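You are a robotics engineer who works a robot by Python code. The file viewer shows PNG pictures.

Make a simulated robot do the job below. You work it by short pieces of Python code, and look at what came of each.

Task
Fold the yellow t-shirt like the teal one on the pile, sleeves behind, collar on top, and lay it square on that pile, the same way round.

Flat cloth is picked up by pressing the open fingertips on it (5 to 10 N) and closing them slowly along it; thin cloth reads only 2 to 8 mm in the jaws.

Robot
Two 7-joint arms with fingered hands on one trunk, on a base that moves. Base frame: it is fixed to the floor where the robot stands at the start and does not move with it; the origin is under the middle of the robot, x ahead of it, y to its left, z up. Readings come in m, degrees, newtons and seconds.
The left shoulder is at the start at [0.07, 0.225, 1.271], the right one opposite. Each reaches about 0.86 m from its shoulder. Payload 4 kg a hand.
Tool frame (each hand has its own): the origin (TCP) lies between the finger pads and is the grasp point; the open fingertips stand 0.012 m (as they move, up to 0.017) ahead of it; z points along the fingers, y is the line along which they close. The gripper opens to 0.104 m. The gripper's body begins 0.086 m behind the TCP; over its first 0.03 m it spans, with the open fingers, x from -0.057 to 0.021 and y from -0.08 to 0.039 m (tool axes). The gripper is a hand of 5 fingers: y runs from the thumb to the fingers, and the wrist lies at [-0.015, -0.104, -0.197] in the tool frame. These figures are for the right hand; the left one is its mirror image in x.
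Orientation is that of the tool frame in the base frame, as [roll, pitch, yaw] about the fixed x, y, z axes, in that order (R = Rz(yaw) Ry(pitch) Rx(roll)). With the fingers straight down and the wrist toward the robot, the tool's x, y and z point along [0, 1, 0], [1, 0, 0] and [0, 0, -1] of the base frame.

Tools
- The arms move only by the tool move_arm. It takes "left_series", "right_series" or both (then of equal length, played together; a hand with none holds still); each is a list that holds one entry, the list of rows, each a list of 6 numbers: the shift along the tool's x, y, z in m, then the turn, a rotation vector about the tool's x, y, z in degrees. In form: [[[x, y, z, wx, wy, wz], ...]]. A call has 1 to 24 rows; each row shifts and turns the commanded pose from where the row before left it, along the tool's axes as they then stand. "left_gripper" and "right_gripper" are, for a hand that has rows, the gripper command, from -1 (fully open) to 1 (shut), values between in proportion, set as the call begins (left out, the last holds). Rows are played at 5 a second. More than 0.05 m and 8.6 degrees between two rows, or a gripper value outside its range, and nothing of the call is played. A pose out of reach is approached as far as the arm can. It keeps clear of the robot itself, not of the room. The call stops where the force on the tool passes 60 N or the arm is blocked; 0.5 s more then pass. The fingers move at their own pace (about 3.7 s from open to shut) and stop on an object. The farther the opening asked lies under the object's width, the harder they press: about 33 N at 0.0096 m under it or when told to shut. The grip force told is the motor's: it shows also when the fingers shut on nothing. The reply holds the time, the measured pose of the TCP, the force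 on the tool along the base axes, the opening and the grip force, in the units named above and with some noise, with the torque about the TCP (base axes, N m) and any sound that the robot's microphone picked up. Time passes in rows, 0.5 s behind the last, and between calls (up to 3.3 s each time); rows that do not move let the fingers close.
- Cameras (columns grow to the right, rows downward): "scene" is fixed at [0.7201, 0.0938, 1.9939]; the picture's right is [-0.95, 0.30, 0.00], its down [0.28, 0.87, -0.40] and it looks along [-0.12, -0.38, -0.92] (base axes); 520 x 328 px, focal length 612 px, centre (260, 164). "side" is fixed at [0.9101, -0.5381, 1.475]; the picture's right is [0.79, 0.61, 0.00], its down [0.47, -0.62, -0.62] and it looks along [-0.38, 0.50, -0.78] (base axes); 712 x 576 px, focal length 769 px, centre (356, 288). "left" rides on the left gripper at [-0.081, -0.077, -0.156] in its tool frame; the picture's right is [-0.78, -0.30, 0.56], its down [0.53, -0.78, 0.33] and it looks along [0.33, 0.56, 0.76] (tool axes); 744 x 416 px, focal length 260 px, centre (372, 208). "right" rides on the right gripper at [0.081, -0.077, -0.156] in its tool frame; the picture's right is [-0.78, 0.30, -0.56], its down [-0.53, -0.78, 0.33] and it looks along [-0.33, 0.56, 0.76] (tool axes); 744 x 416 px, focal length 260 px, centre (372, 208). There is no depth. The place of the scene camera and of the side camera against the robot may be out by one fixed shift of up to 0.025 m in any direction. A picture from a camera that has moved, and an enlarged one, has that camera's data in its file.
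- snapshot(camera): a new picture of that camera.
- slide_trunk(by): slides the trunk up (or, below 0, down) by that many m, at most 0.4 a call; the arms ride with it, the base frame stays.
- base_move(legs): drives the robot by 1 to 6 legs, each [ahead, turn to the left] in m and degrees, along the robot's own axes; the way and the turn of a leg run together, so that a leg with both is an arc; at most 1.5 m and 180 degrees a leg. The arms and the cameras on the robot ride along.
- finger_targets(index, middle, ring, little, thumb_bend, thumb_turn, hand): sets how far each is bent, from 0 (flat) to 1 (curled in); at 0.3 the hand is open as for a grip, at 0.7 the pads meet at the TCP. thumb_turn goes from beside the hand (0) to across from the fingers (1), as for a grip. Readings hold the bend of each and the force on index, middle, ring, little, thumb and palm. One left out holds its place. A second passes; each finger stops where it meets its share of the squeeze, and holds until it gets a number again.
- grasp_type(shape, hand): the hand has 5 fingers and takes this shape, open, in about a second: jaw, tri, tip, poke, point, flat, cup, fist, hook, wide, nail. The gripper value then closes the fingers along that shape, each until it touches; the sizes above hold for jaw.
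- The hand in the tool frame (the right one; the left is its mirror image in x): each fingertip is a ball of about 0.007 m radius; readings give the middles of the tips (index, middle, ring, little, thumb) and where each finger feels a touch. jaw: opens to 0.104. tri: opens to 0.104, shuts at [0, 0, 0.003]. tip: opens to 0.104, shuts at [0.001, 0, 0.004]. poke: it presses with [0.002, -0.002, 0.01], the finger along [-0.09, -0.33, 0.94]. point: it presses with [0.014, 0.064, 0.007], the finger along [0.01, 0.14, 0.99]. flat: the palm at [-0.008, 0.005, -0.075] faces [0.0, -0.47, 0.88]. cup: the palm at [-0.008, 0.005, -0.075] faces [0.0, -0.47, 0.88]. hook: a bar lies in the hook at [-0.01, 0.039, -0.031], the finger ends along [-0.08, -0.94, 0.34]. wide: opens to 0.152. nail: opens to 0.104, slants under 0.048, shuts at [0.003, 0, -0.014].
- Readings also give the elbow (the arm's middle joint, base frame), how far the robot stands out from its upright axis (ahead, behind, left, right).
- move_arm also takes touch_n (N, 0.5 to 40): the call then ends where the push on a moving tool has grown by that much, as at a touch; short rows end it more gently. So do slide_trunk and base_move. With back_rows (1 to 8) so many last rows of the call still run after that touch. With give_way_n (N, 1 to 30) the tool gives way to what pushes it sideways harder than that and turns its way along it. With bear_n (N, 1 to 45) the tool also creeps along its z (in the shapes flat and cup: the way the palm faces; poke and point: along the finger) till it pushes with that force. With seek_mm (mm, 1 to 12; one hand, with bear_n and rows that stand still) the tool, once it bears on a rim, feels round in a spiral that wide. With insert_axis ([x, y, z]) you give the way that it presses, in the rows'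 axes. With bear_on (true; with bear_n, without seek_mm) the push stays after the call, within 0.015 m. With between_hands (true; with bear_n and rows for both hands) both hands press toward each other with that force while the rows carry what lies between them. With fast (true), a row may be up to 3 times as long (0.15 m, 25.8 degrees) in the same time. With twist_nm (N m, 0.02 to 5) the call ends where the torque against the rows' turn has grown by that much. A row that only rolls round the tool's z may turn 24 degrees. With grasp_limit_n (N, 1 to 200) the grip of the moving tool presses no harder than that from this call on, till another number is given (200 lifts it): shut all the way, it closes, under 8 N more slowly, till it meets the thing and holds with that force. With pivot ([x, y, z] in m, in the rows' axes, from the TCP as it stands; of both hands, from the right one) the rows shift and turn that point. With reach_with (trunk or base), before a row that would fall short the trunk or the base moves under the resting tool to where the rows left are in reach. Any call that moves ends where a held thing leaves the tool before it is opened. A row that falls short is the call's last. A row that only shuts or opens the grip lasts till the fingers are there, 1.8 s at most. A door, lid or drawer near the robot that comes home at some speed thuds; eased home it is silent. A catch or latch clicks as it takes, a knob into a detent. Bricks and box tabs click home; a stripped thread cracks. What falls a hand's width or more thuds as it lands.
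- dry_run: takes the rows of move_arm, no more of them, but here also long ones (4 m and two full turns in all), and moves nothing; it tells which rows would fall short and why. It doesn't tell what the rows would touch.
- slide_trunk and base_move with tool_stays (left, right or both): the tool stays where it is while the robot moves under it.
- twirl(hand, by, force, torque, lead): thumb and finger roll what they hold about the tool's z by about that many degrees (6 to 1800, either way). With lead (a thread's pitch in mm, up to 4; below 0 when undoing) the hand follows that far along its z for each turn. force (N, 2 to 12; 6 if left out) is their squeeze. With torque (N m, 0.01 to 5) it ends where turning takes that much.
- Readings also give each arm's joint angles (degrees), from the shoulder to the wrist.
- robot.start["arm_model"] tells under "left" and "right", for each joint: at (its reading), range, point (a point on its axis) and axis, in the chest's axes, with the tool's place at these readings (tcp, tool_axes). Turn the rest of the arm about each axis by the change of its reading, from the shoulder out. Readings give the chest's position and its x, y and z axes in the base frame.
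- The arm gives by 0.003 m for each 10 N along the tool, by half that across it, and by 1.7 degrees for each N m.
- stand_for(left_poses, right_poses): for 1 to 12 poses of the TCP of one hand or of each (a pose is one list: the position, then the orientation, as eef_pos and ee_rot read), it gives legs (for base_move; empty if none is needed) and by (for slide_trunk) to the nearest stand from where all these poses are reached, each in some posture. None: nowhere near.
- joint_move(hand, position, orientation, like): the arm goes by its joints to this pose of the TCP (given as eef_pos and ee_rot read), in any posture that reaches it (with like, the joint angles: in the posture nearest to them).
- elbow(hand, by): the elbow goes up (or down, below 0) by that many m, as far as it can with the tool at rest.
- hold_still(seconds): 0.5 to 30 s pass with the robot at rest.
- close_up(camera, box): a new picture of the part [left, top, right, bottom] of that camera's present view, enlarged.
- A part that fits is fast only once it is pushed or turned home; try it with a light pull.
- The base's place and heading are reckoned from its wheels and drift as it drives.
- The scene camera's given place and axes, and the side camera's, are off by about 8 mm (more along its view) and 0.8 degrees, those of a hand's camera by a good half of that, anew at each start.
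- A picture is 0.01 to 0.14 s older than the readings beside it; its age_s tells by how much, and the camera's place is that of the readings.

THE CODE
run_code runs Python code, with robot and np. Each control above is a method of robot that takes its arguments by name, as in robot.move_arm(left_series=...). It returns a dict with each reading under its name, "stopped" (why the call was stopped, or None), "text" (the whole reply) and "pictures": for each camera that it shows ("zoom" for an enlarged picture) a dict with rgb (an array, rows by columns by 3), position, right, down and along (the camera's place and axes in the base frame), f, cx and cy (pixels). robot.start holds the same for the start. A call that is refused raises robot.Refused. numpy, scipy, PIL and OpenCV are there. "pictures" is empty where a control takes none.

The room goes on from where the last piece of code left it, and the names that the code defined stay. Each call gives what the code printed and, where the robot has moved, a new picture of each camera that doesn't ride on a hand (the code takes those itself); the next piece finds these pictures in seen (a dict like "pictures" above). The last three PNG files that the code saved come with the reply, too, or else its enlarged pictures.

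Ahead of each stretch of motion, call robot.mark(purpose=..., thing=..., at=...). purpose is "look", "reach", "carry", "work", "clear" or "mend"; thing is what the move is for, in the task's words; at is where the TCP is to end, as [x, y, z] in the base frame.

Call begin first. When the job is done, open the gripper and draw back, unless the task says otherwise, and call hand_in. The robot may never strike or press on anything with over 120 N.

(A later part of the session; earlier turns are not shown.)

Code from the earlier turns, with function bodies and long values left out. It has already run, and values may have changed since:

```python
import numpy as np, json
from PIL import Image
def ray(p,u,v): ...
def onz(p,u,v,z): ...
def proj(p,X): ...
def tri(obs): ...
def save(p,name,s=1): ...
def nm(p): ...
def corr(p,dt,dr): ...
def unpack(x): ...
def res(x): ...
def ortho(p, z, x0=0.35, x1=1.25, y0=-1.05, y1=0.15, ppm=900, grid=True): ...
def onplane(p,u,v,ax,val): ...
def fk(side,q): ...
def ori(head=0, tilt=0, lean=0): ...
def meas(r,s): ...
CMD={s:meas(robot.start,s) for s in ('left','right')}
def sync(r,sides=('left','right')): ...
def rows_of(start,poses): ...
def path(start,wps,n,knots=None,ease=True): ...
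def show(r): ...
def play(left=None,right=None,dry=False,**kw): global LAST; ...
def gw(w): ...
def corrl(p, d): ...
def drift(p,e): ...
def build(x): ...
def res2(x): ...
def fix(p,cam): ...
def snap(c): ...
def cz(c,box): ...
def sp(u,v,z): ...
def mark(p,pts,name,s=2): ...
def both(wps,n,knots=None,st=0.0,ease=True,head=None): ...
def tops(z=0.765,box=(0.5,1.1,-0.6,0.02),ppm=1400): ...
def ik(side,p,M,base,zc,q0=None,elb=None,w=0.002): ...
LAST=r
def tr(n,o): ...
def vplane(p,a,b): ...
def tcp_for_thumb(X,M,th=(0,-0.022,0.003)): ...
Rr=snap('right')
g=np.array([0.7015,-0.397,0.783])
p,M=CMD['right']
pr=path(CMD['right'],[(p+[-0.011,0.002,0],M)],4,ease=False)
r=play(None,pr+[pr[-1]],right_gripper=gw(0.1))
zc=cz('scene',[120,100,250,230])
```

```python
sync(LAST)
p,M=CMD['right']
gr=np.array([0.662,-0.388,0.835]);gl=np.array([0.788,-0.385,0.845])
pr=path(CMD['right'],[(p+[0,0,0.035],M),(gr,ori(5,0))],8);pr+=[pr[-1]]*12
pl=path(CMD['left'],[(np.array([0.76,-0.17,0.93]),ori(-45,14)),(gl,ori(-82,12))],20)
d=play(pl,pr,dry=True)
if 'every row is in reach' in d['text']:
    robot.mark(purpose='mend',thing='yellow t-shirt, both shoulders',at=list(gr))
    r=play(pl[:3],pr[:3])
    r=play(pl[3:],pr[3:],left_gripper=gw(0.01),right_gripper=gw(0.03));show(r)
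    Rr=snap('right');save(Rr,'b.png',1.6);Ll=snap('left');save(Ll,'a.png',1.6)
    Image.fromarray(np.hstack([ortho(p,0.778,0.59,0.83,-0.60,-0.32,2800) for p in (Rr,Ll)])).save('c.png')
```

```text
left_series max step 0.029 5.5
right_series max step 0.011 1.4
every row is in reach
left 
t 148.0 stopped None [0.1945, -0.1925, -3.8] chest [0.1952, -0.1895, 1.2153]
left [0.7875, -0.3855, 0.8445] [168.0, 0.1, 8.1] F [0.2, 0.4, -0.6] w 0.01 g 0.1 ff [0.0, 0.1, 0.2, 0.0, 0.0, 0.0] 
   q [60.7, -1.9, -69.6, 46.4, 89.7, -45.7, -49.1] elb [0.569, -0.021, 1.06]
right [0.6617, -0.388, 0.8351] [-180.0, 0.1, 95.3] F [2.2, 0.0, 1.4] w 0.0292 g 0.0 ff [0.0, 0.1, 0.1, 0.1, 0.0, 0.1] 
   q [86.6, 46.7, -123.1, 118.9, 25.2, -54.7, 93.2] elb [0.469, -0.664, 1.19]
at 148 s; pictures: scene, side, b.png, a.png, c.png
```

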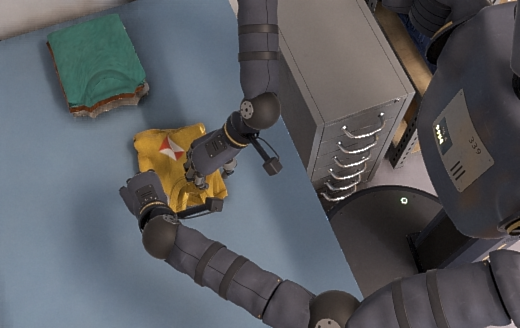

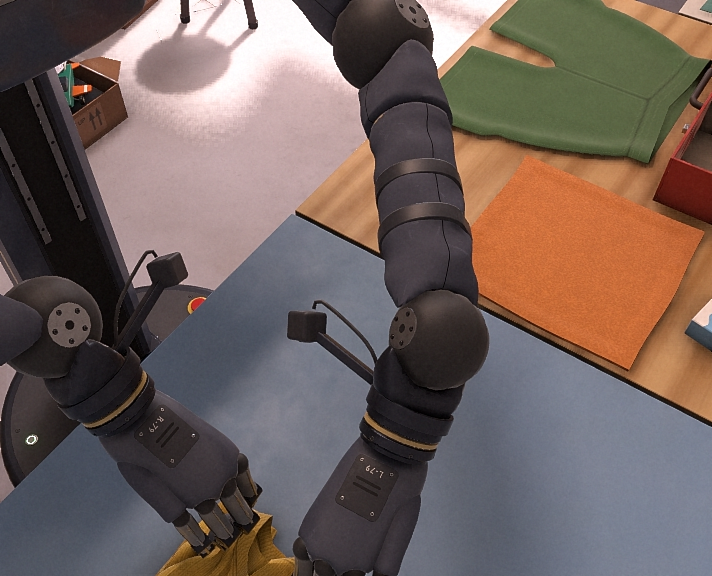

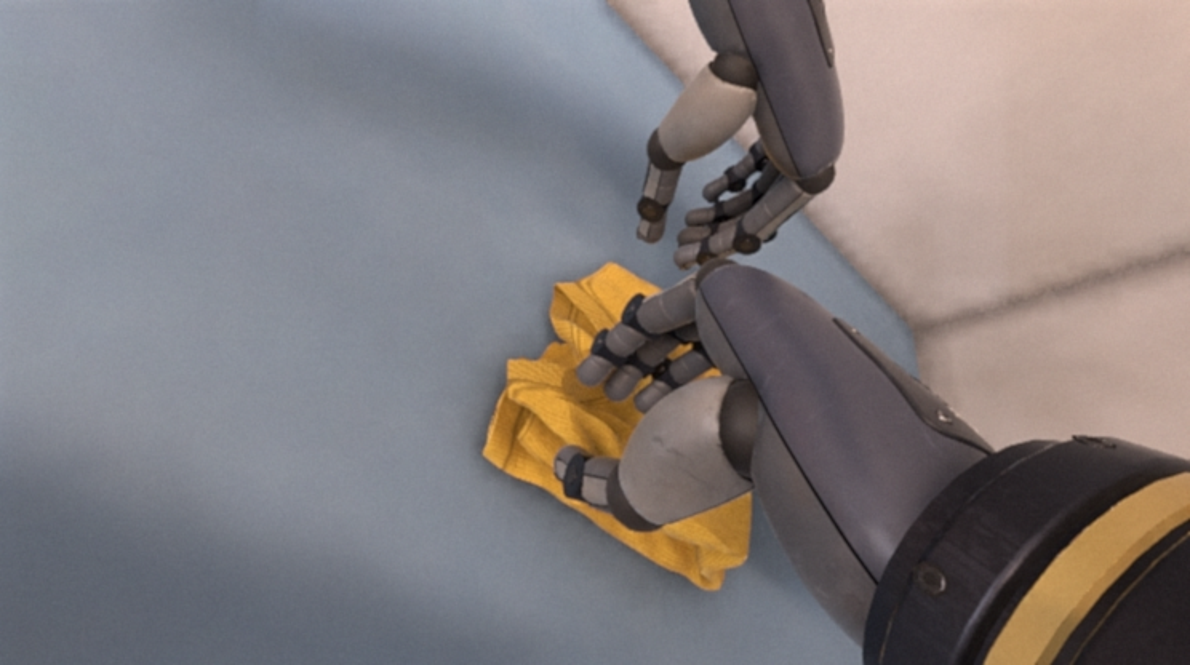

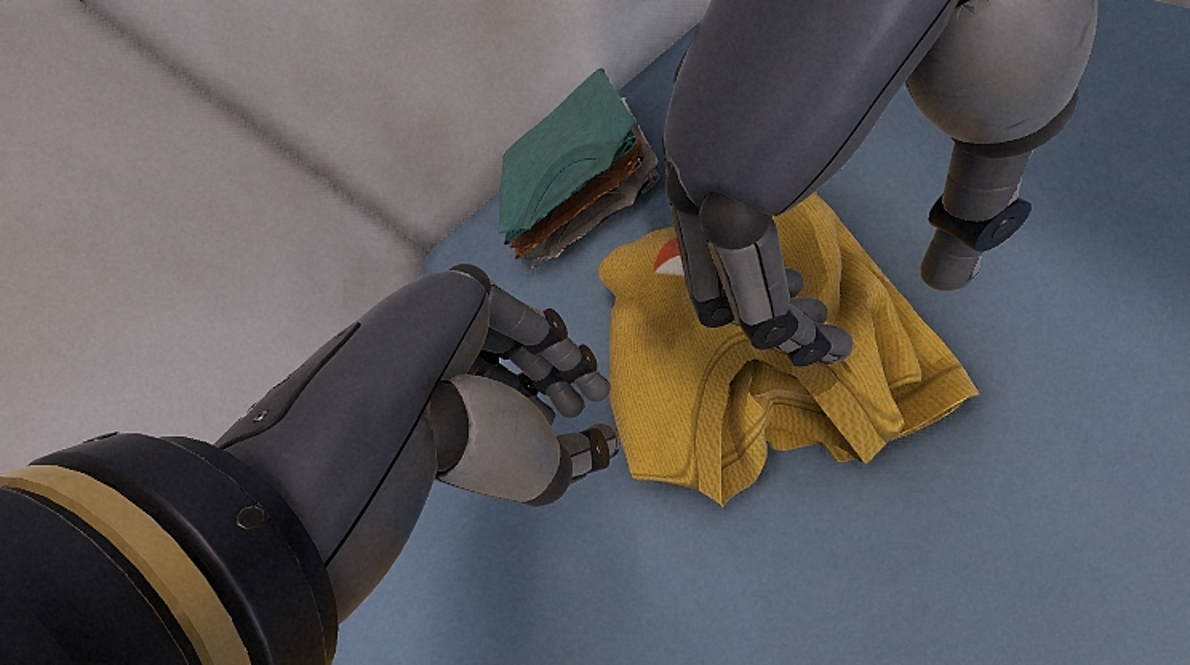

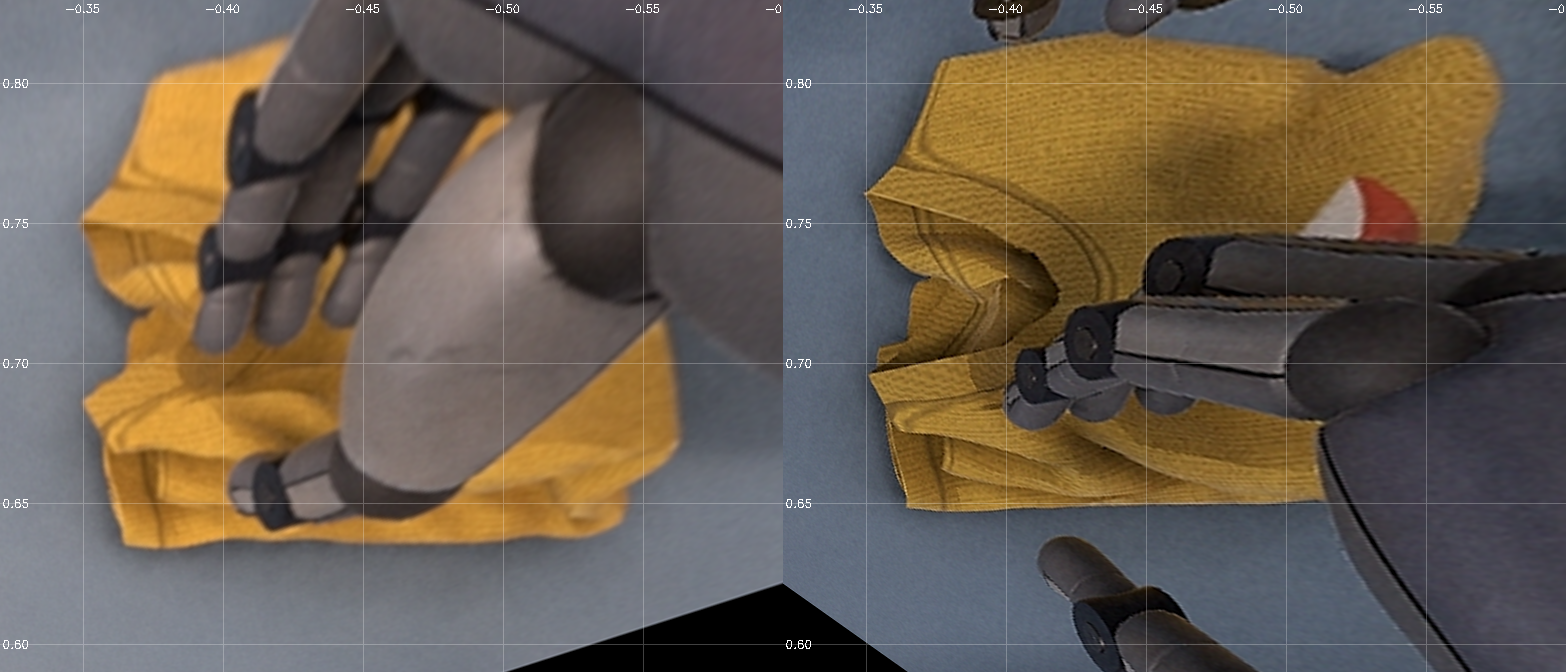

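```python
za=cz('left',[440,170,630,330]);save(za,'a.png',1.8)
zb=cz('right',[285,190,430,340]);save(zb,'b.png',1.8)
```

```text
at 148 s; pictures: a.png, b.png
```

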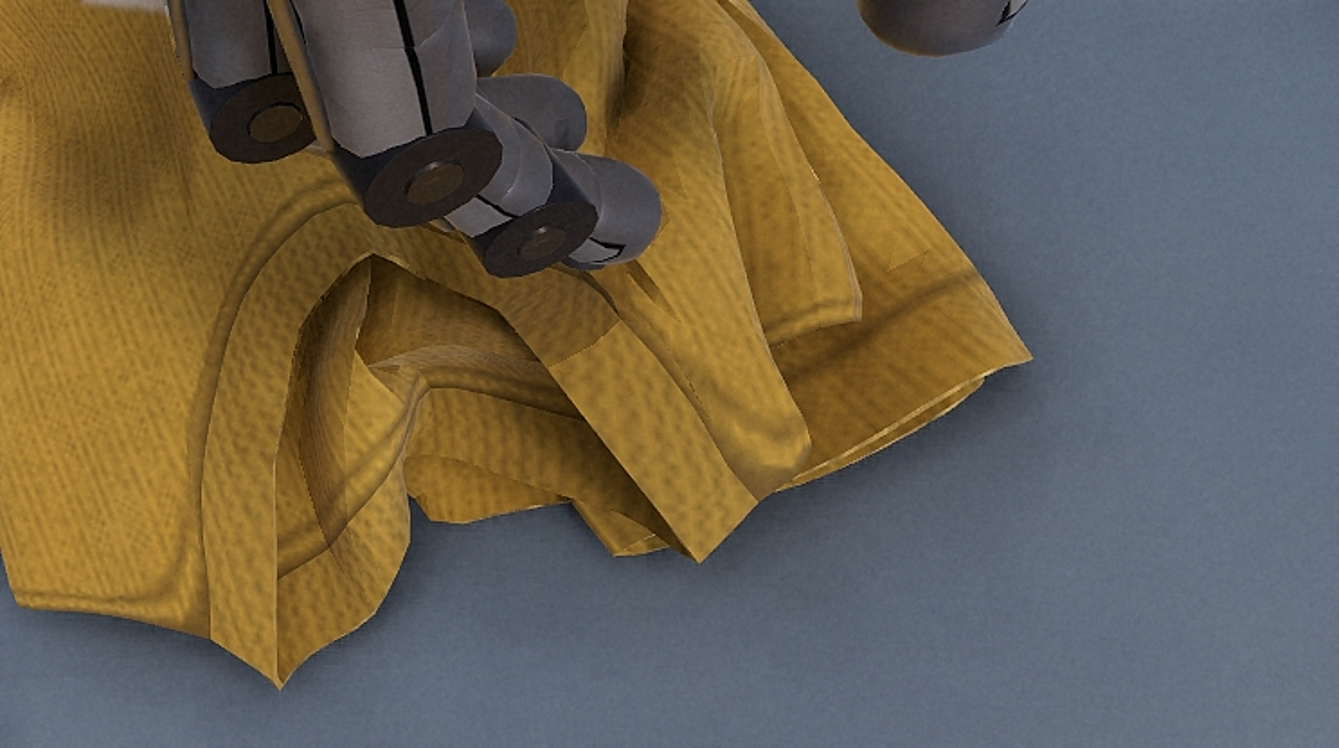

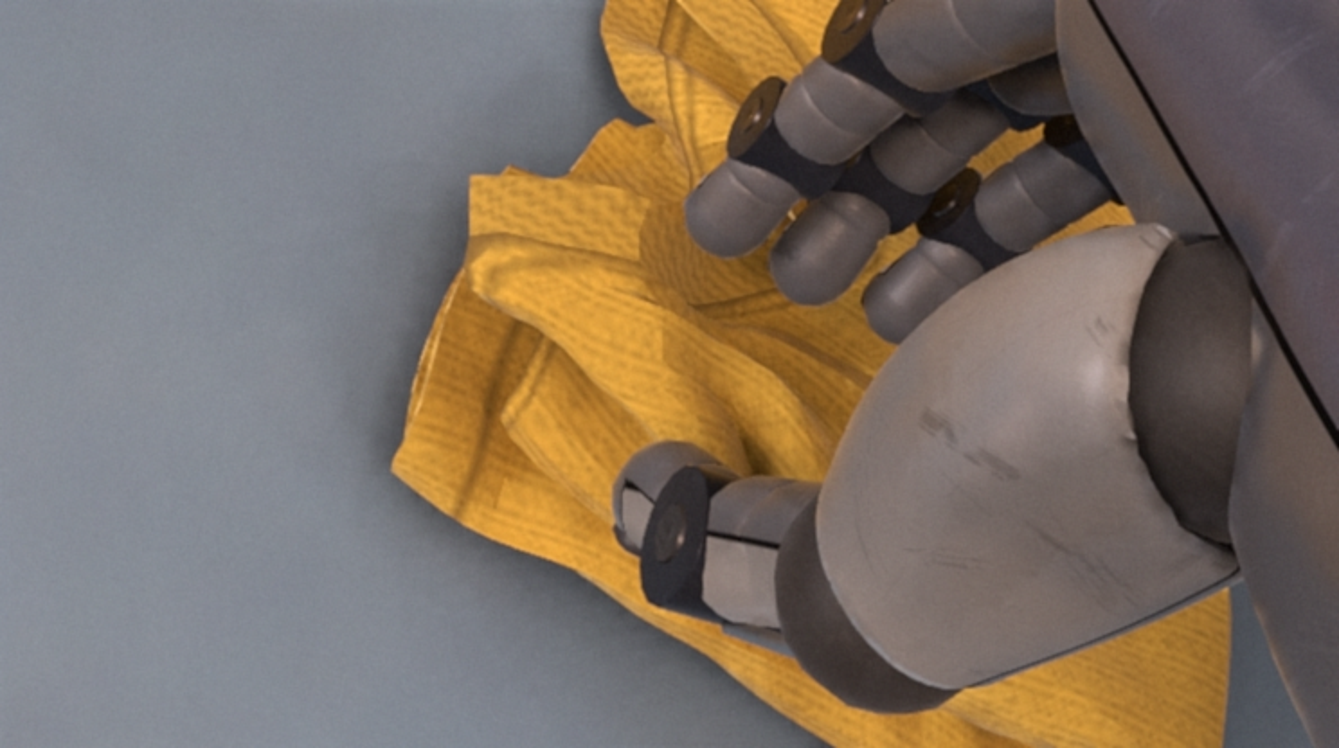

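```python
for n,a,b in [('shoulder corner',(862,319),(503,417)),('near tip',(699,563),(470,175)),('hem corner',(1031,358),(391,466)),('bulge front',(808,455),(475,290)),('rib kink',(553,368),(648,200)),('hem step',(614,555),(510,166))]:
    X,e=tri([(za,a[0]/1.8,a[1]/1.8),(zb,b[0]/1.8,b[1]/1.8)]);print(n,X.round(3),np.abs(e).max())
print(tri([(Ll,631/1.6,476/1.6),(Rr,611/1.6,262/1.6)]),tri([(Ll,723/1.6,506/1.6),(Rr,554/1.6,283/1.6)]))
```

```text
shoulder corner [ 0.66  -0.384  0.76 ] 3.2
near tip [ 0.696 -0.354  0.76 ] 5.6
hem corner [ 0.643 -0.372  0.753] 5.6
bulge front [ 0.676 -0.366  0.762] 2.2
rib kink [ 0.702 -0.381  0.784] 3.9
hem step [ 0.708 -0.362  0.752] 5.0
(array([ 0.81303194, -0.37974864,  0.7691911 ]), [array([1.6, 2.4]), array([2.1, 0.3])]) (array([ 0.76504389, -0.35216992,  0.76271728]), [array([1.7, 2.5]), array([1.9, 0.5])])
at 148 s; pictures: none, as the robot has not moved
```

```python
sync(LAST)
gl=np.array([0.782,-0.392,0.781]);gr=np.array([0.679,-0.379,0.7835])
robot.mark(purpose='reach',thing='yellow t-shirt, both shoulders',at=list(gr))
pl=path(CMD['left'],[(gl+[0,0,0.02],ori(-82,8)),(gl,ori(-82,6))],9);pr=path(CMD['right'],[(gr+[0,0,0.025],ori(3,0)),(gr,ori(3,0))],9)
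d=play(pl,pr,dry=True)
if 'every row is in reach' in d['text']:
    r=play(pl,pr);show(r)
    r=play([CMD['left']]*5,None,bear_n=7,bear_on=True);show(r)
    save(cz('left',[400,150,660,350]),'a.png',1.6);save(cz('right',[260,170,450,380]),'b.png',1.6)
```

```text
left_series max step 0.009 0.8
right_series max step 0.007 0.5
every row is in reach
left 
t 150.1 stopped None [0.1945, -0.1925, -3.8] chest [0.1951, -0.1902, 1.2148]
left [0.7826, -0.3921, 0.7821] [174.0, -0.3, 7.9] F [1.6, -1.0, 1.4] w 0.01 g 0.0 ff [0.0, 0.1, 0.0, 0.0, 0.0, 0.1] 
   q [62.1, -10.6, -81.0, 28.6, 101.3, -42.3, -58.2] elb [0.56, -0.071, 1.068]
right [0.6797, -0.3792, 0.7838] [-180.0, -0.5, 93.0] F [0.5, 0.5, 3.3] w 0.0292 g 0.0 ff [0.1, 0.0, 0.1, 0.1, 0.1, 0.0] 
   q [79.9, 40.9, -122.8, 109.4, 20.8, -52.4, 98.4] elb [0.488, -0.64, 1.158]
t 151.3 stopped None [0.1945, -0.1925, -3.8] chest [0.1946, -0.1899, 1.2149]
left [0.7826, -0.3931, 0.7781] [173.9, -0.3, 7.9] F [1.8, -1.2, 3.5] w 0.0108 g 0.0 ff [0.0, 0.0, 0.0, 0.0, 0.0, 0.1] 
   q [61.7, -11.8, -80.2, 26.1, 101.9, -42.4, -60.3] elb [0.557, -0.078, 1.067]
right [0.6794, -0.3791, 0.7841] [179.9, -0.5, 93.0] F [0.6, 0.7, 3.3] w 0.0292 g 0.0 ff [0.0, 0.0, 0.0, 0.0, 0.0, 0.0] 
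   q [79.9, 40.9, -122.8, 109.4, 20.7, -52.4, 98.4] elb [0.488, -0.64, 1.158]
at 151 s; pictures: scene, side, a.png, b.png
```

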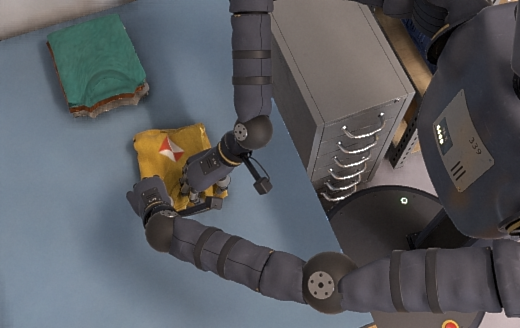

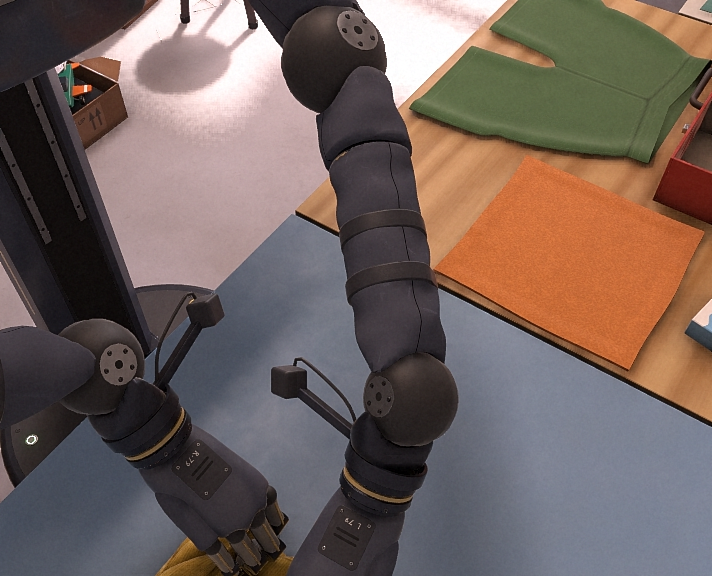

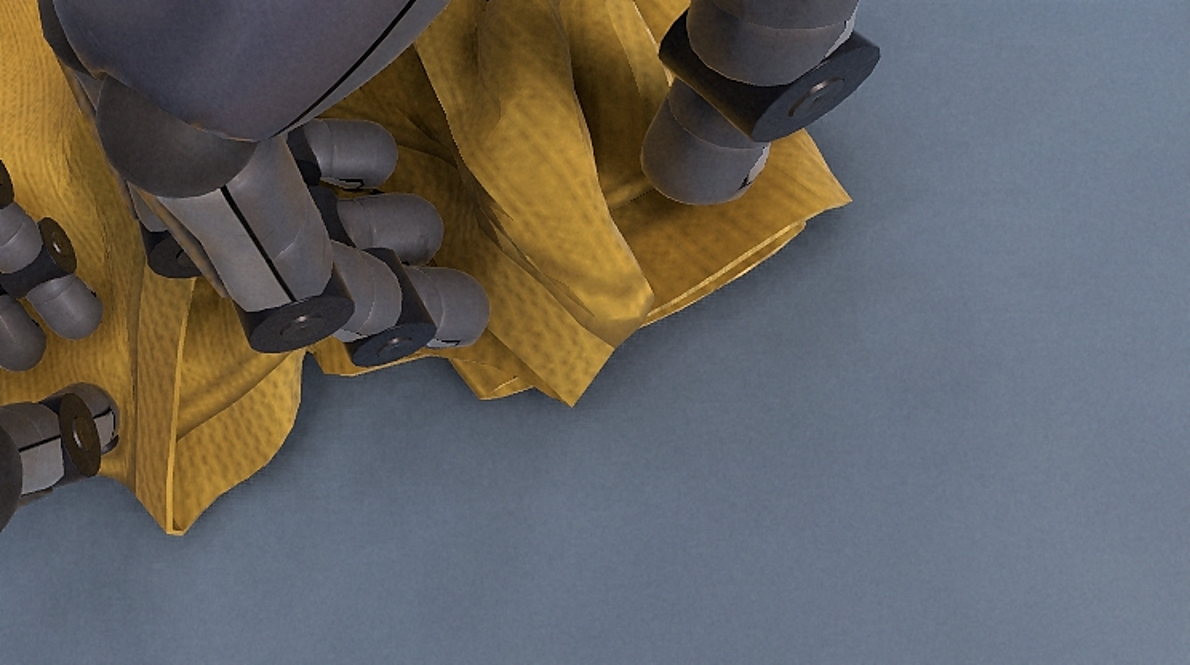

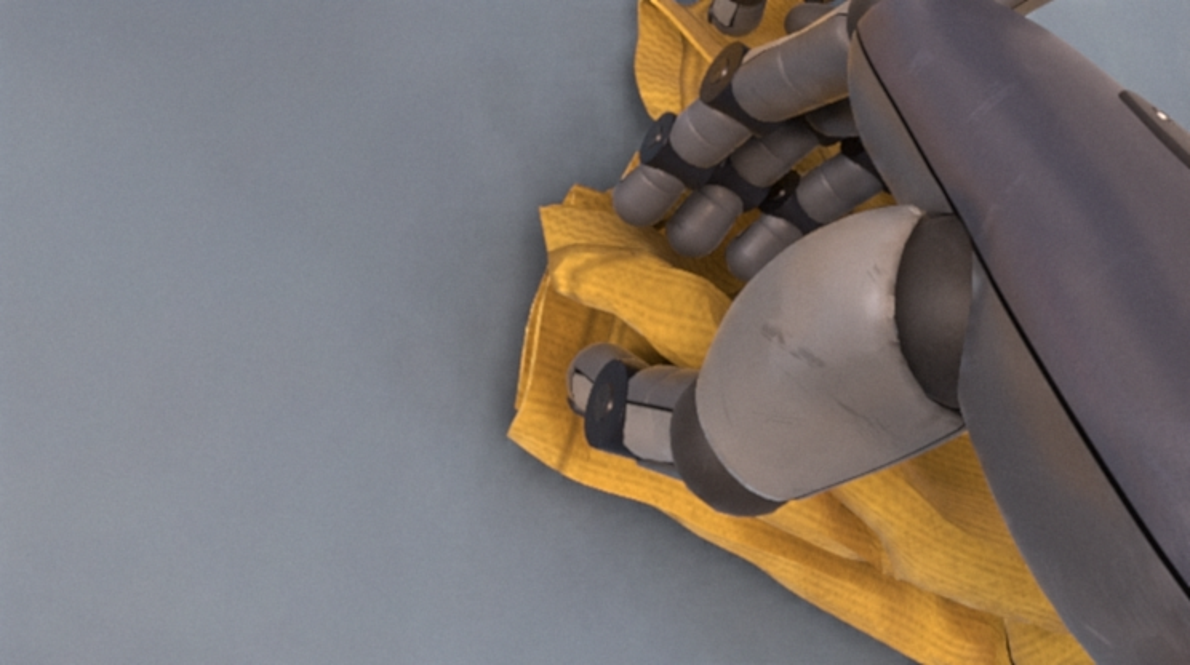

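```python
sync(LAST,['right'])
p,M=CMD['right']
pr=path(CMD['right'],[(np.array([0.679,-0.382,0.780]),ori(3,0))],2)
robot.mark(purpose='work',thing='yellow t-shirt, pinch the near shoulder',at=list(pr[-1][0]))
r=play(None,pr)
r=play(None,[CMD['right']]*6,right_gripper=1);show(r);print(r['right_fingertips'])
save(cz('left',[400,150,660,350]),'a.png',1.6);save(cz('right',[260,170,450,380]),'b.png',1.6)
```

```text
t 154.9 stopped None [0.1945, -0.1925, -3.8] chest [0.1941, -0.1893, 1.2148]
left [0.7828, -0.3931, 0.7777] [173.7, -0.3, 7.9] F [0.3, 0.3, 7.2] w 0.0102 g 0.1 ff [0.0, 0.0, 0.0, 0.1, 0.1, 0.0] 
   q [61.7, -12.3, -79.7, 25.1, 102.2, -42.6, -61.3] elb [0.556, -0.08, 1.067]
right [0.6788, -0.3815, 0.7804] [-179.9, 0.1, 93.1] F [0.9, 1.4, 4.4] w 0.0 g 32.6 ff [0.0, 0.0, 0.1, 0.0, 0.0, 0.1] 
   q [79.5, 40.8, -122.9, 108.9, 20.5, -52.4, 98.2] elb [0.488, -0.64, 1.156]
[[0.0068, 0.0032, 0.0035], [-0.0123, 0.0054, 0.0047], [-0.0284, 0.0021, 0.0005], [-0.0431, 0.0008, -0.0118], [0.0006, -0.0114, 0.0042]]
at 155 s; pictures: scene, side, a.png, b.png
```

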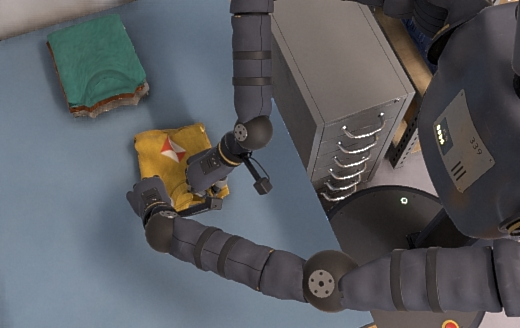

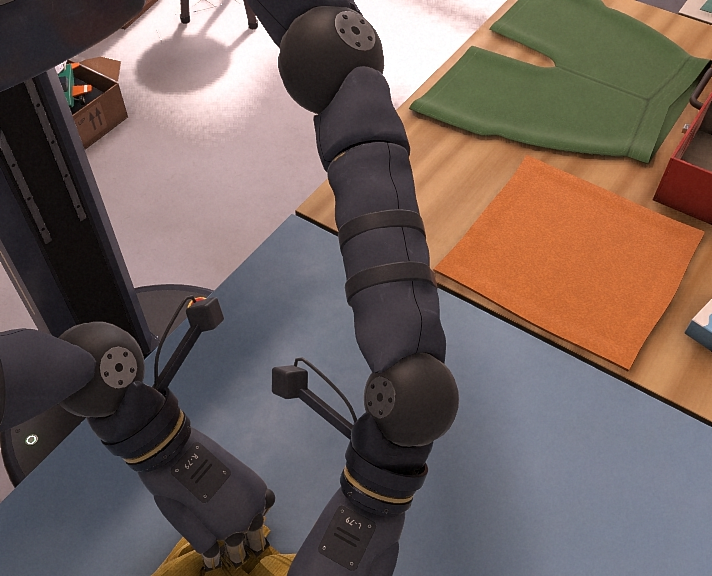

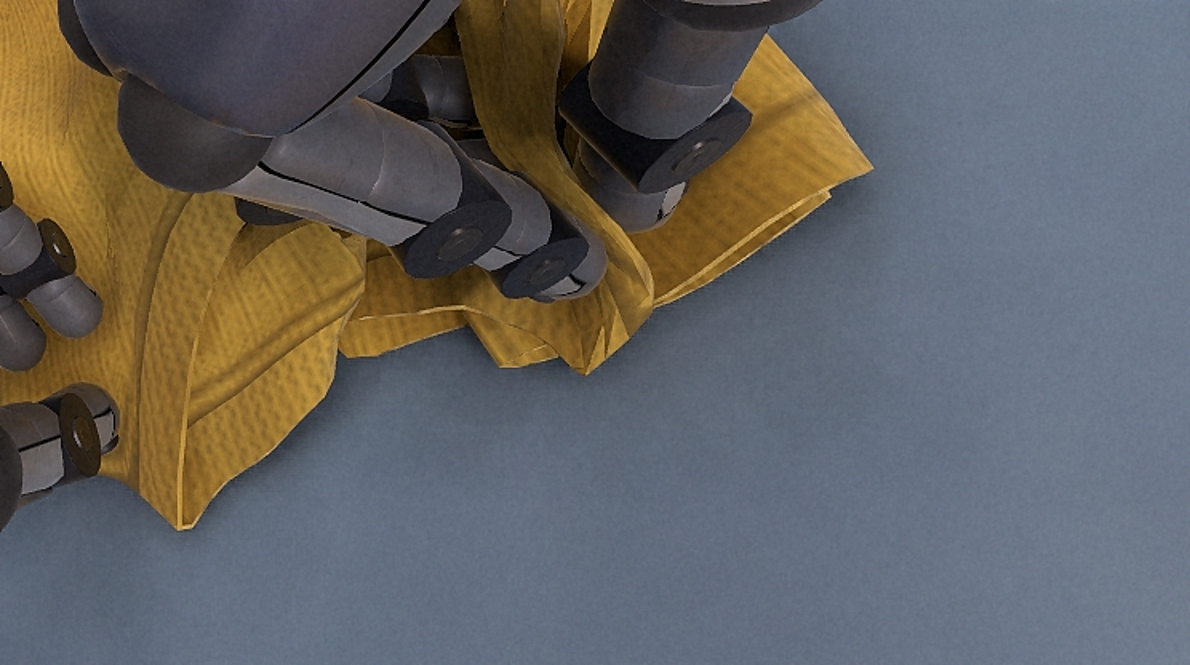

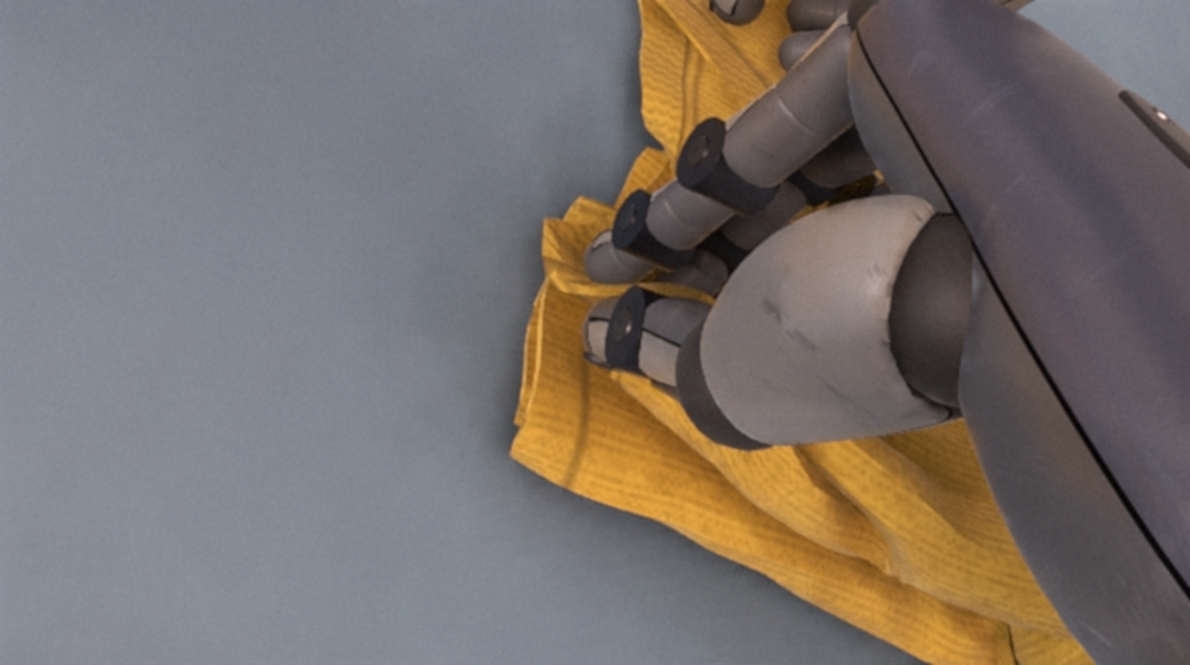

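```python
p,M=CMD['right']
pr=path(CMD['right'],[(p+[-0.006,0.002,0.018],ori(3,8)),(p+[-0.031,0.004,0.016],ori(3,25))],9)
robot.mark(purpose='work',thing='yellow t-shirt, draw the near shoulder out',at=list(pr[-1][0]))
r=play(None,pr);show(r)
save(snap('left'),'a.png',1.6);save(snap('right'),'b.png',1.6);zc=cz('scene',[120,100,250,230]);save(zc,'c.png',2)
```

```text
t 157.2 stopped None [0.1945, -0.1925, -3.8] chest [0.1943, -0.1895, 1.2146]
left [0.782, -0.3938, 0.7779] [173.7, -0.2, 7.8] F [-1.0, 0.1, 8.2] w 0.0094 g 0.1 ff [0.1, 0.0, 0.0, 0.0, 0.0, 0.0] 
   q [61.7, -12.3, -79.7, 25.3, 102.2, -42.7, -61.1] elb [0.556, -0.08, 1.067]
right [0.6479, -0.377, 0.7959] [154.7, 0.2, 92.8] F [4.8, 0.6, 0.4] w 0.0 g 33.3 ff [0.1, 0.0, 0.1, 0.0, 0.0, 0.0] 
   q [64.4, 45.8, -122.4, 118.5, -24.1, -72.2, 115.7] elb [0.446, -0.659, 1.1]
at 158 s; pictures: scene, side, a.png, b.png, c.png
```

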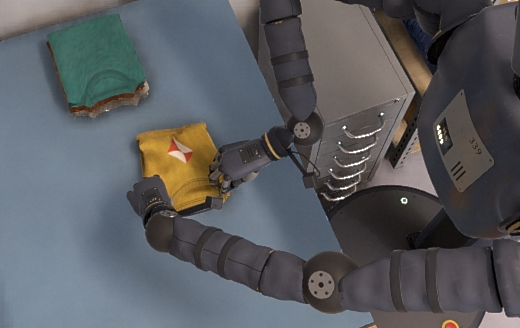

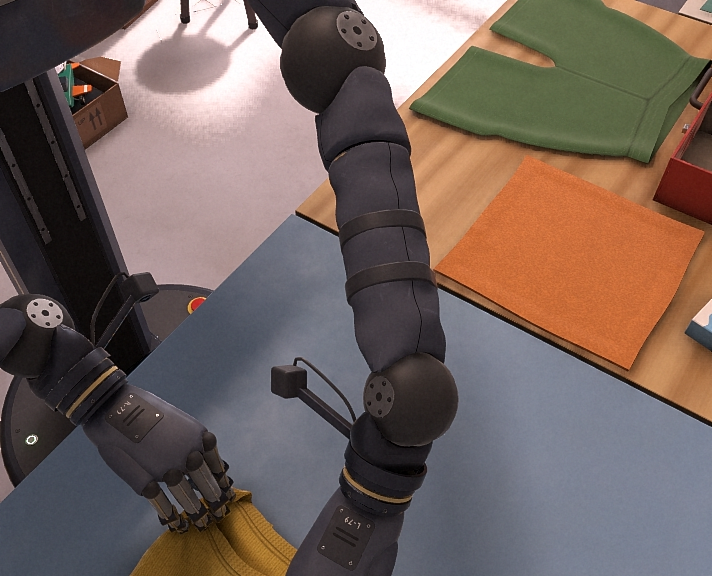

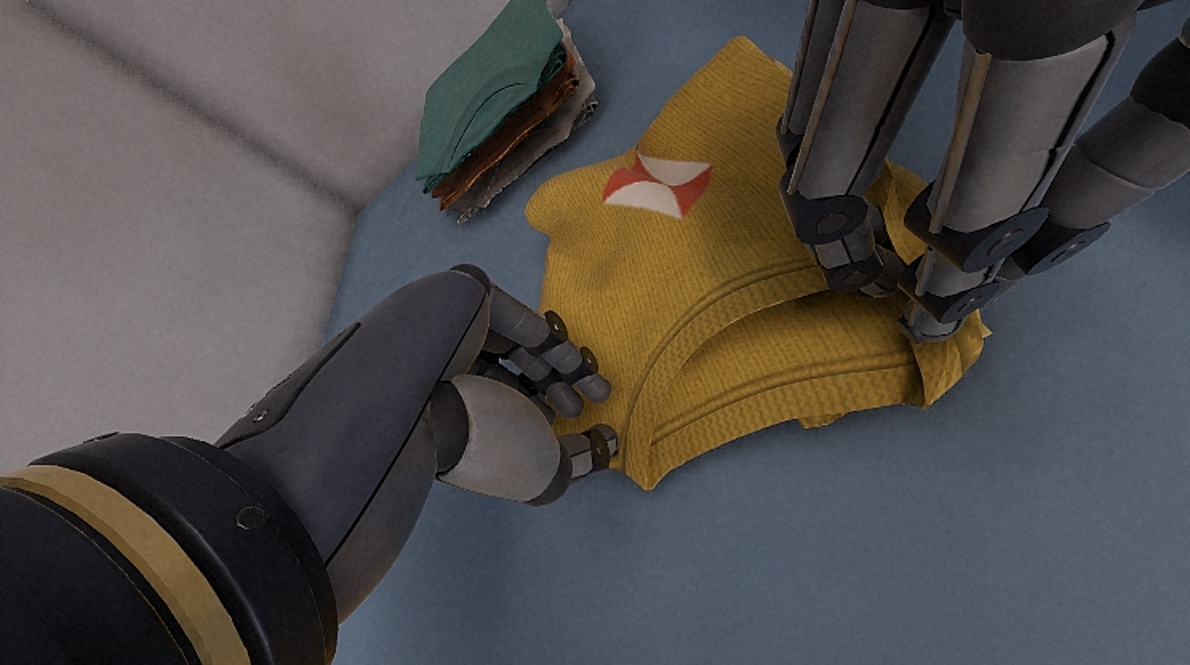

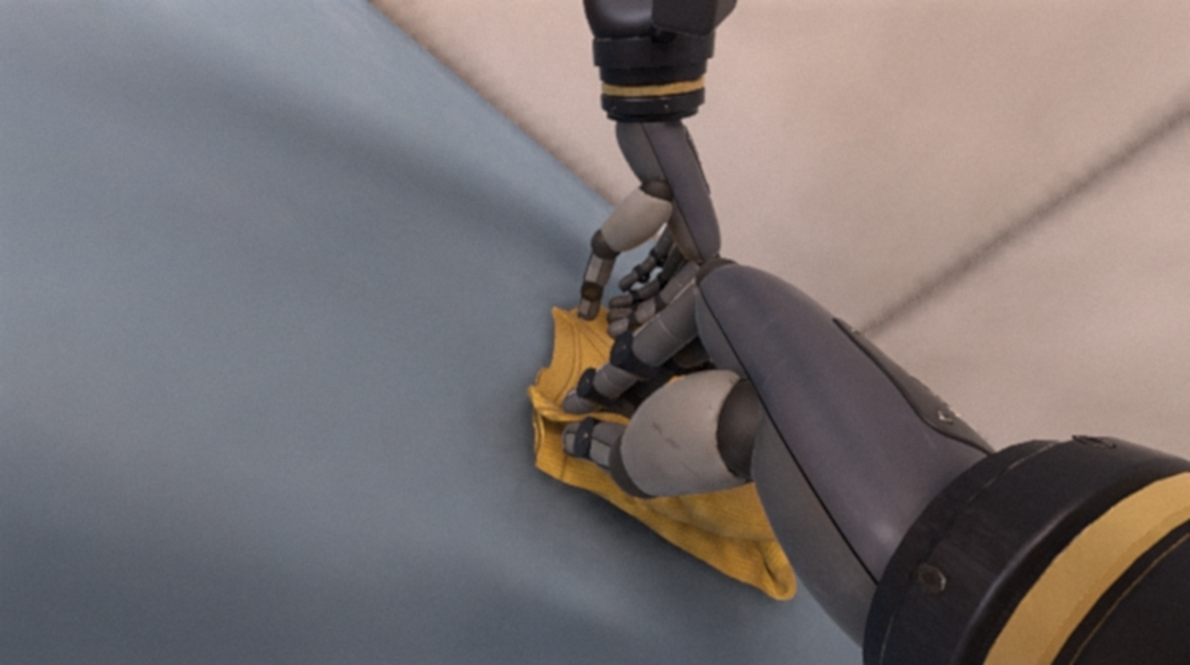

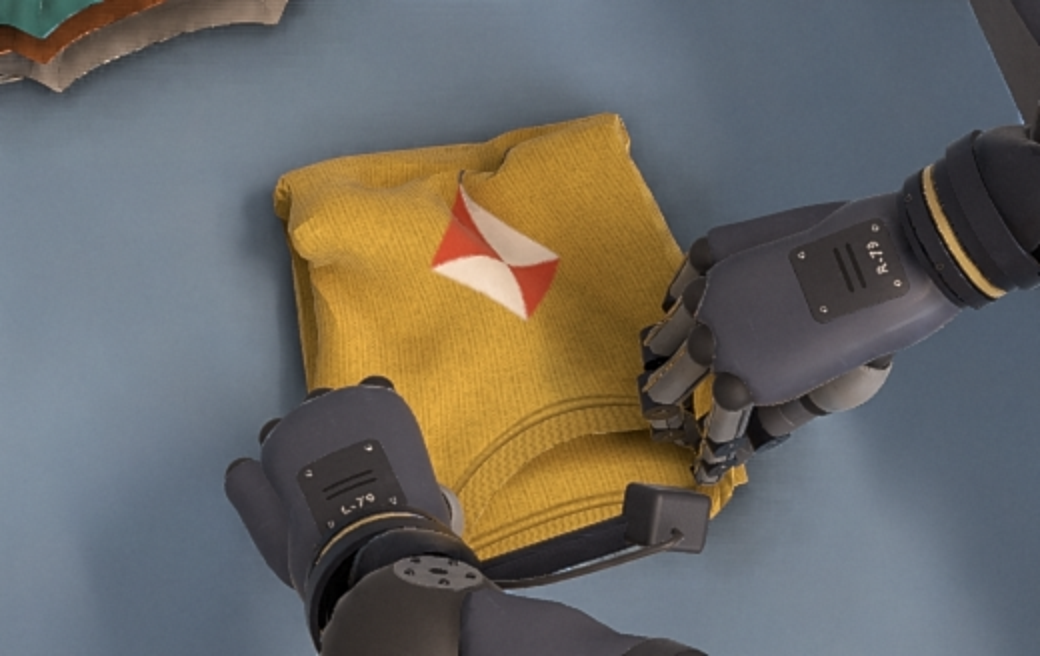

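```python
p,M=CMD['right']
pr=path(CMD['right'],[(p+[0.001,0,-0.008],ori(3,28))],3)
r=play(None,pr)
p,M=CMD['right']
pr=path(CMD['right'],[(p+[-0.006,0,0.005],M),(p+[-0.030,0,0.013],ori(3,24)),(p+[-0.03,-0.02,0.06],ori(-10,12))],11,knots=[0,3,7,11],ease=False)
robot.mark(purpose='clear',thing='yellow t-shirt',at=list(pr[-1][0]))
r=play(None,pr,right_gripper=gw(0.03))
sync(r,['left']);p,M=CMD['left']
pl=path(CMD['left'],[(p+[0,0.005,0.04],M),(p+[-0.01,0.11,0.10],ori(-75,15))],9)
robot.mark(purpose='clear',thing='yellow t-shirt',at=list(pl[-1][0]))
r=play(pl,None);show(r)
Ll=snap('left');save(Ll,'a.png',1.6);Rr=snap('right');zc=cz('scene',[120,100,250,230]);save(zc,'b.png',2)
Image.fromarray(np.hstack([ortho(p,0.78,0.59,0.83,-0.60,-0.32,2800) for p in (Rr,zc)])).save('c.png')
```

```text
t 164.3 stopped None [0.1945, -0.1925, -3.8] chest [0.1952, -0.1899, 1.2142]
left [0.7722, -0.2828, 0.8728] [165.4, 0.3, 15.0] F [1.5, -2.4, 1.0] w 0.0108 g 0.0 ff [0.1, 0.0, 0.0, 0.0, 0.0, 0.0] 
   q [65.9, 22.9, -83.9, 77.2, 92.7, -33.6, -30.1] elb [0.574, 0.119, 1.089]
right [0.6188, -0.3975, 0.8476] [167.7, 0.2, 79.9] F [0.2, 0.8, 1.0] w 0.03 g 0.0 ff [0.1, 0.0, 0.0, 0.1, 0.0, 0.0] 
   q [71.9, 49.3, -116.2, 131.3, 3.7, -82.8, 109.8] elb [0.446, -0.673, 1.135]
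at 164 s; pictures: scene, side, a.png, b.png, c.png
```

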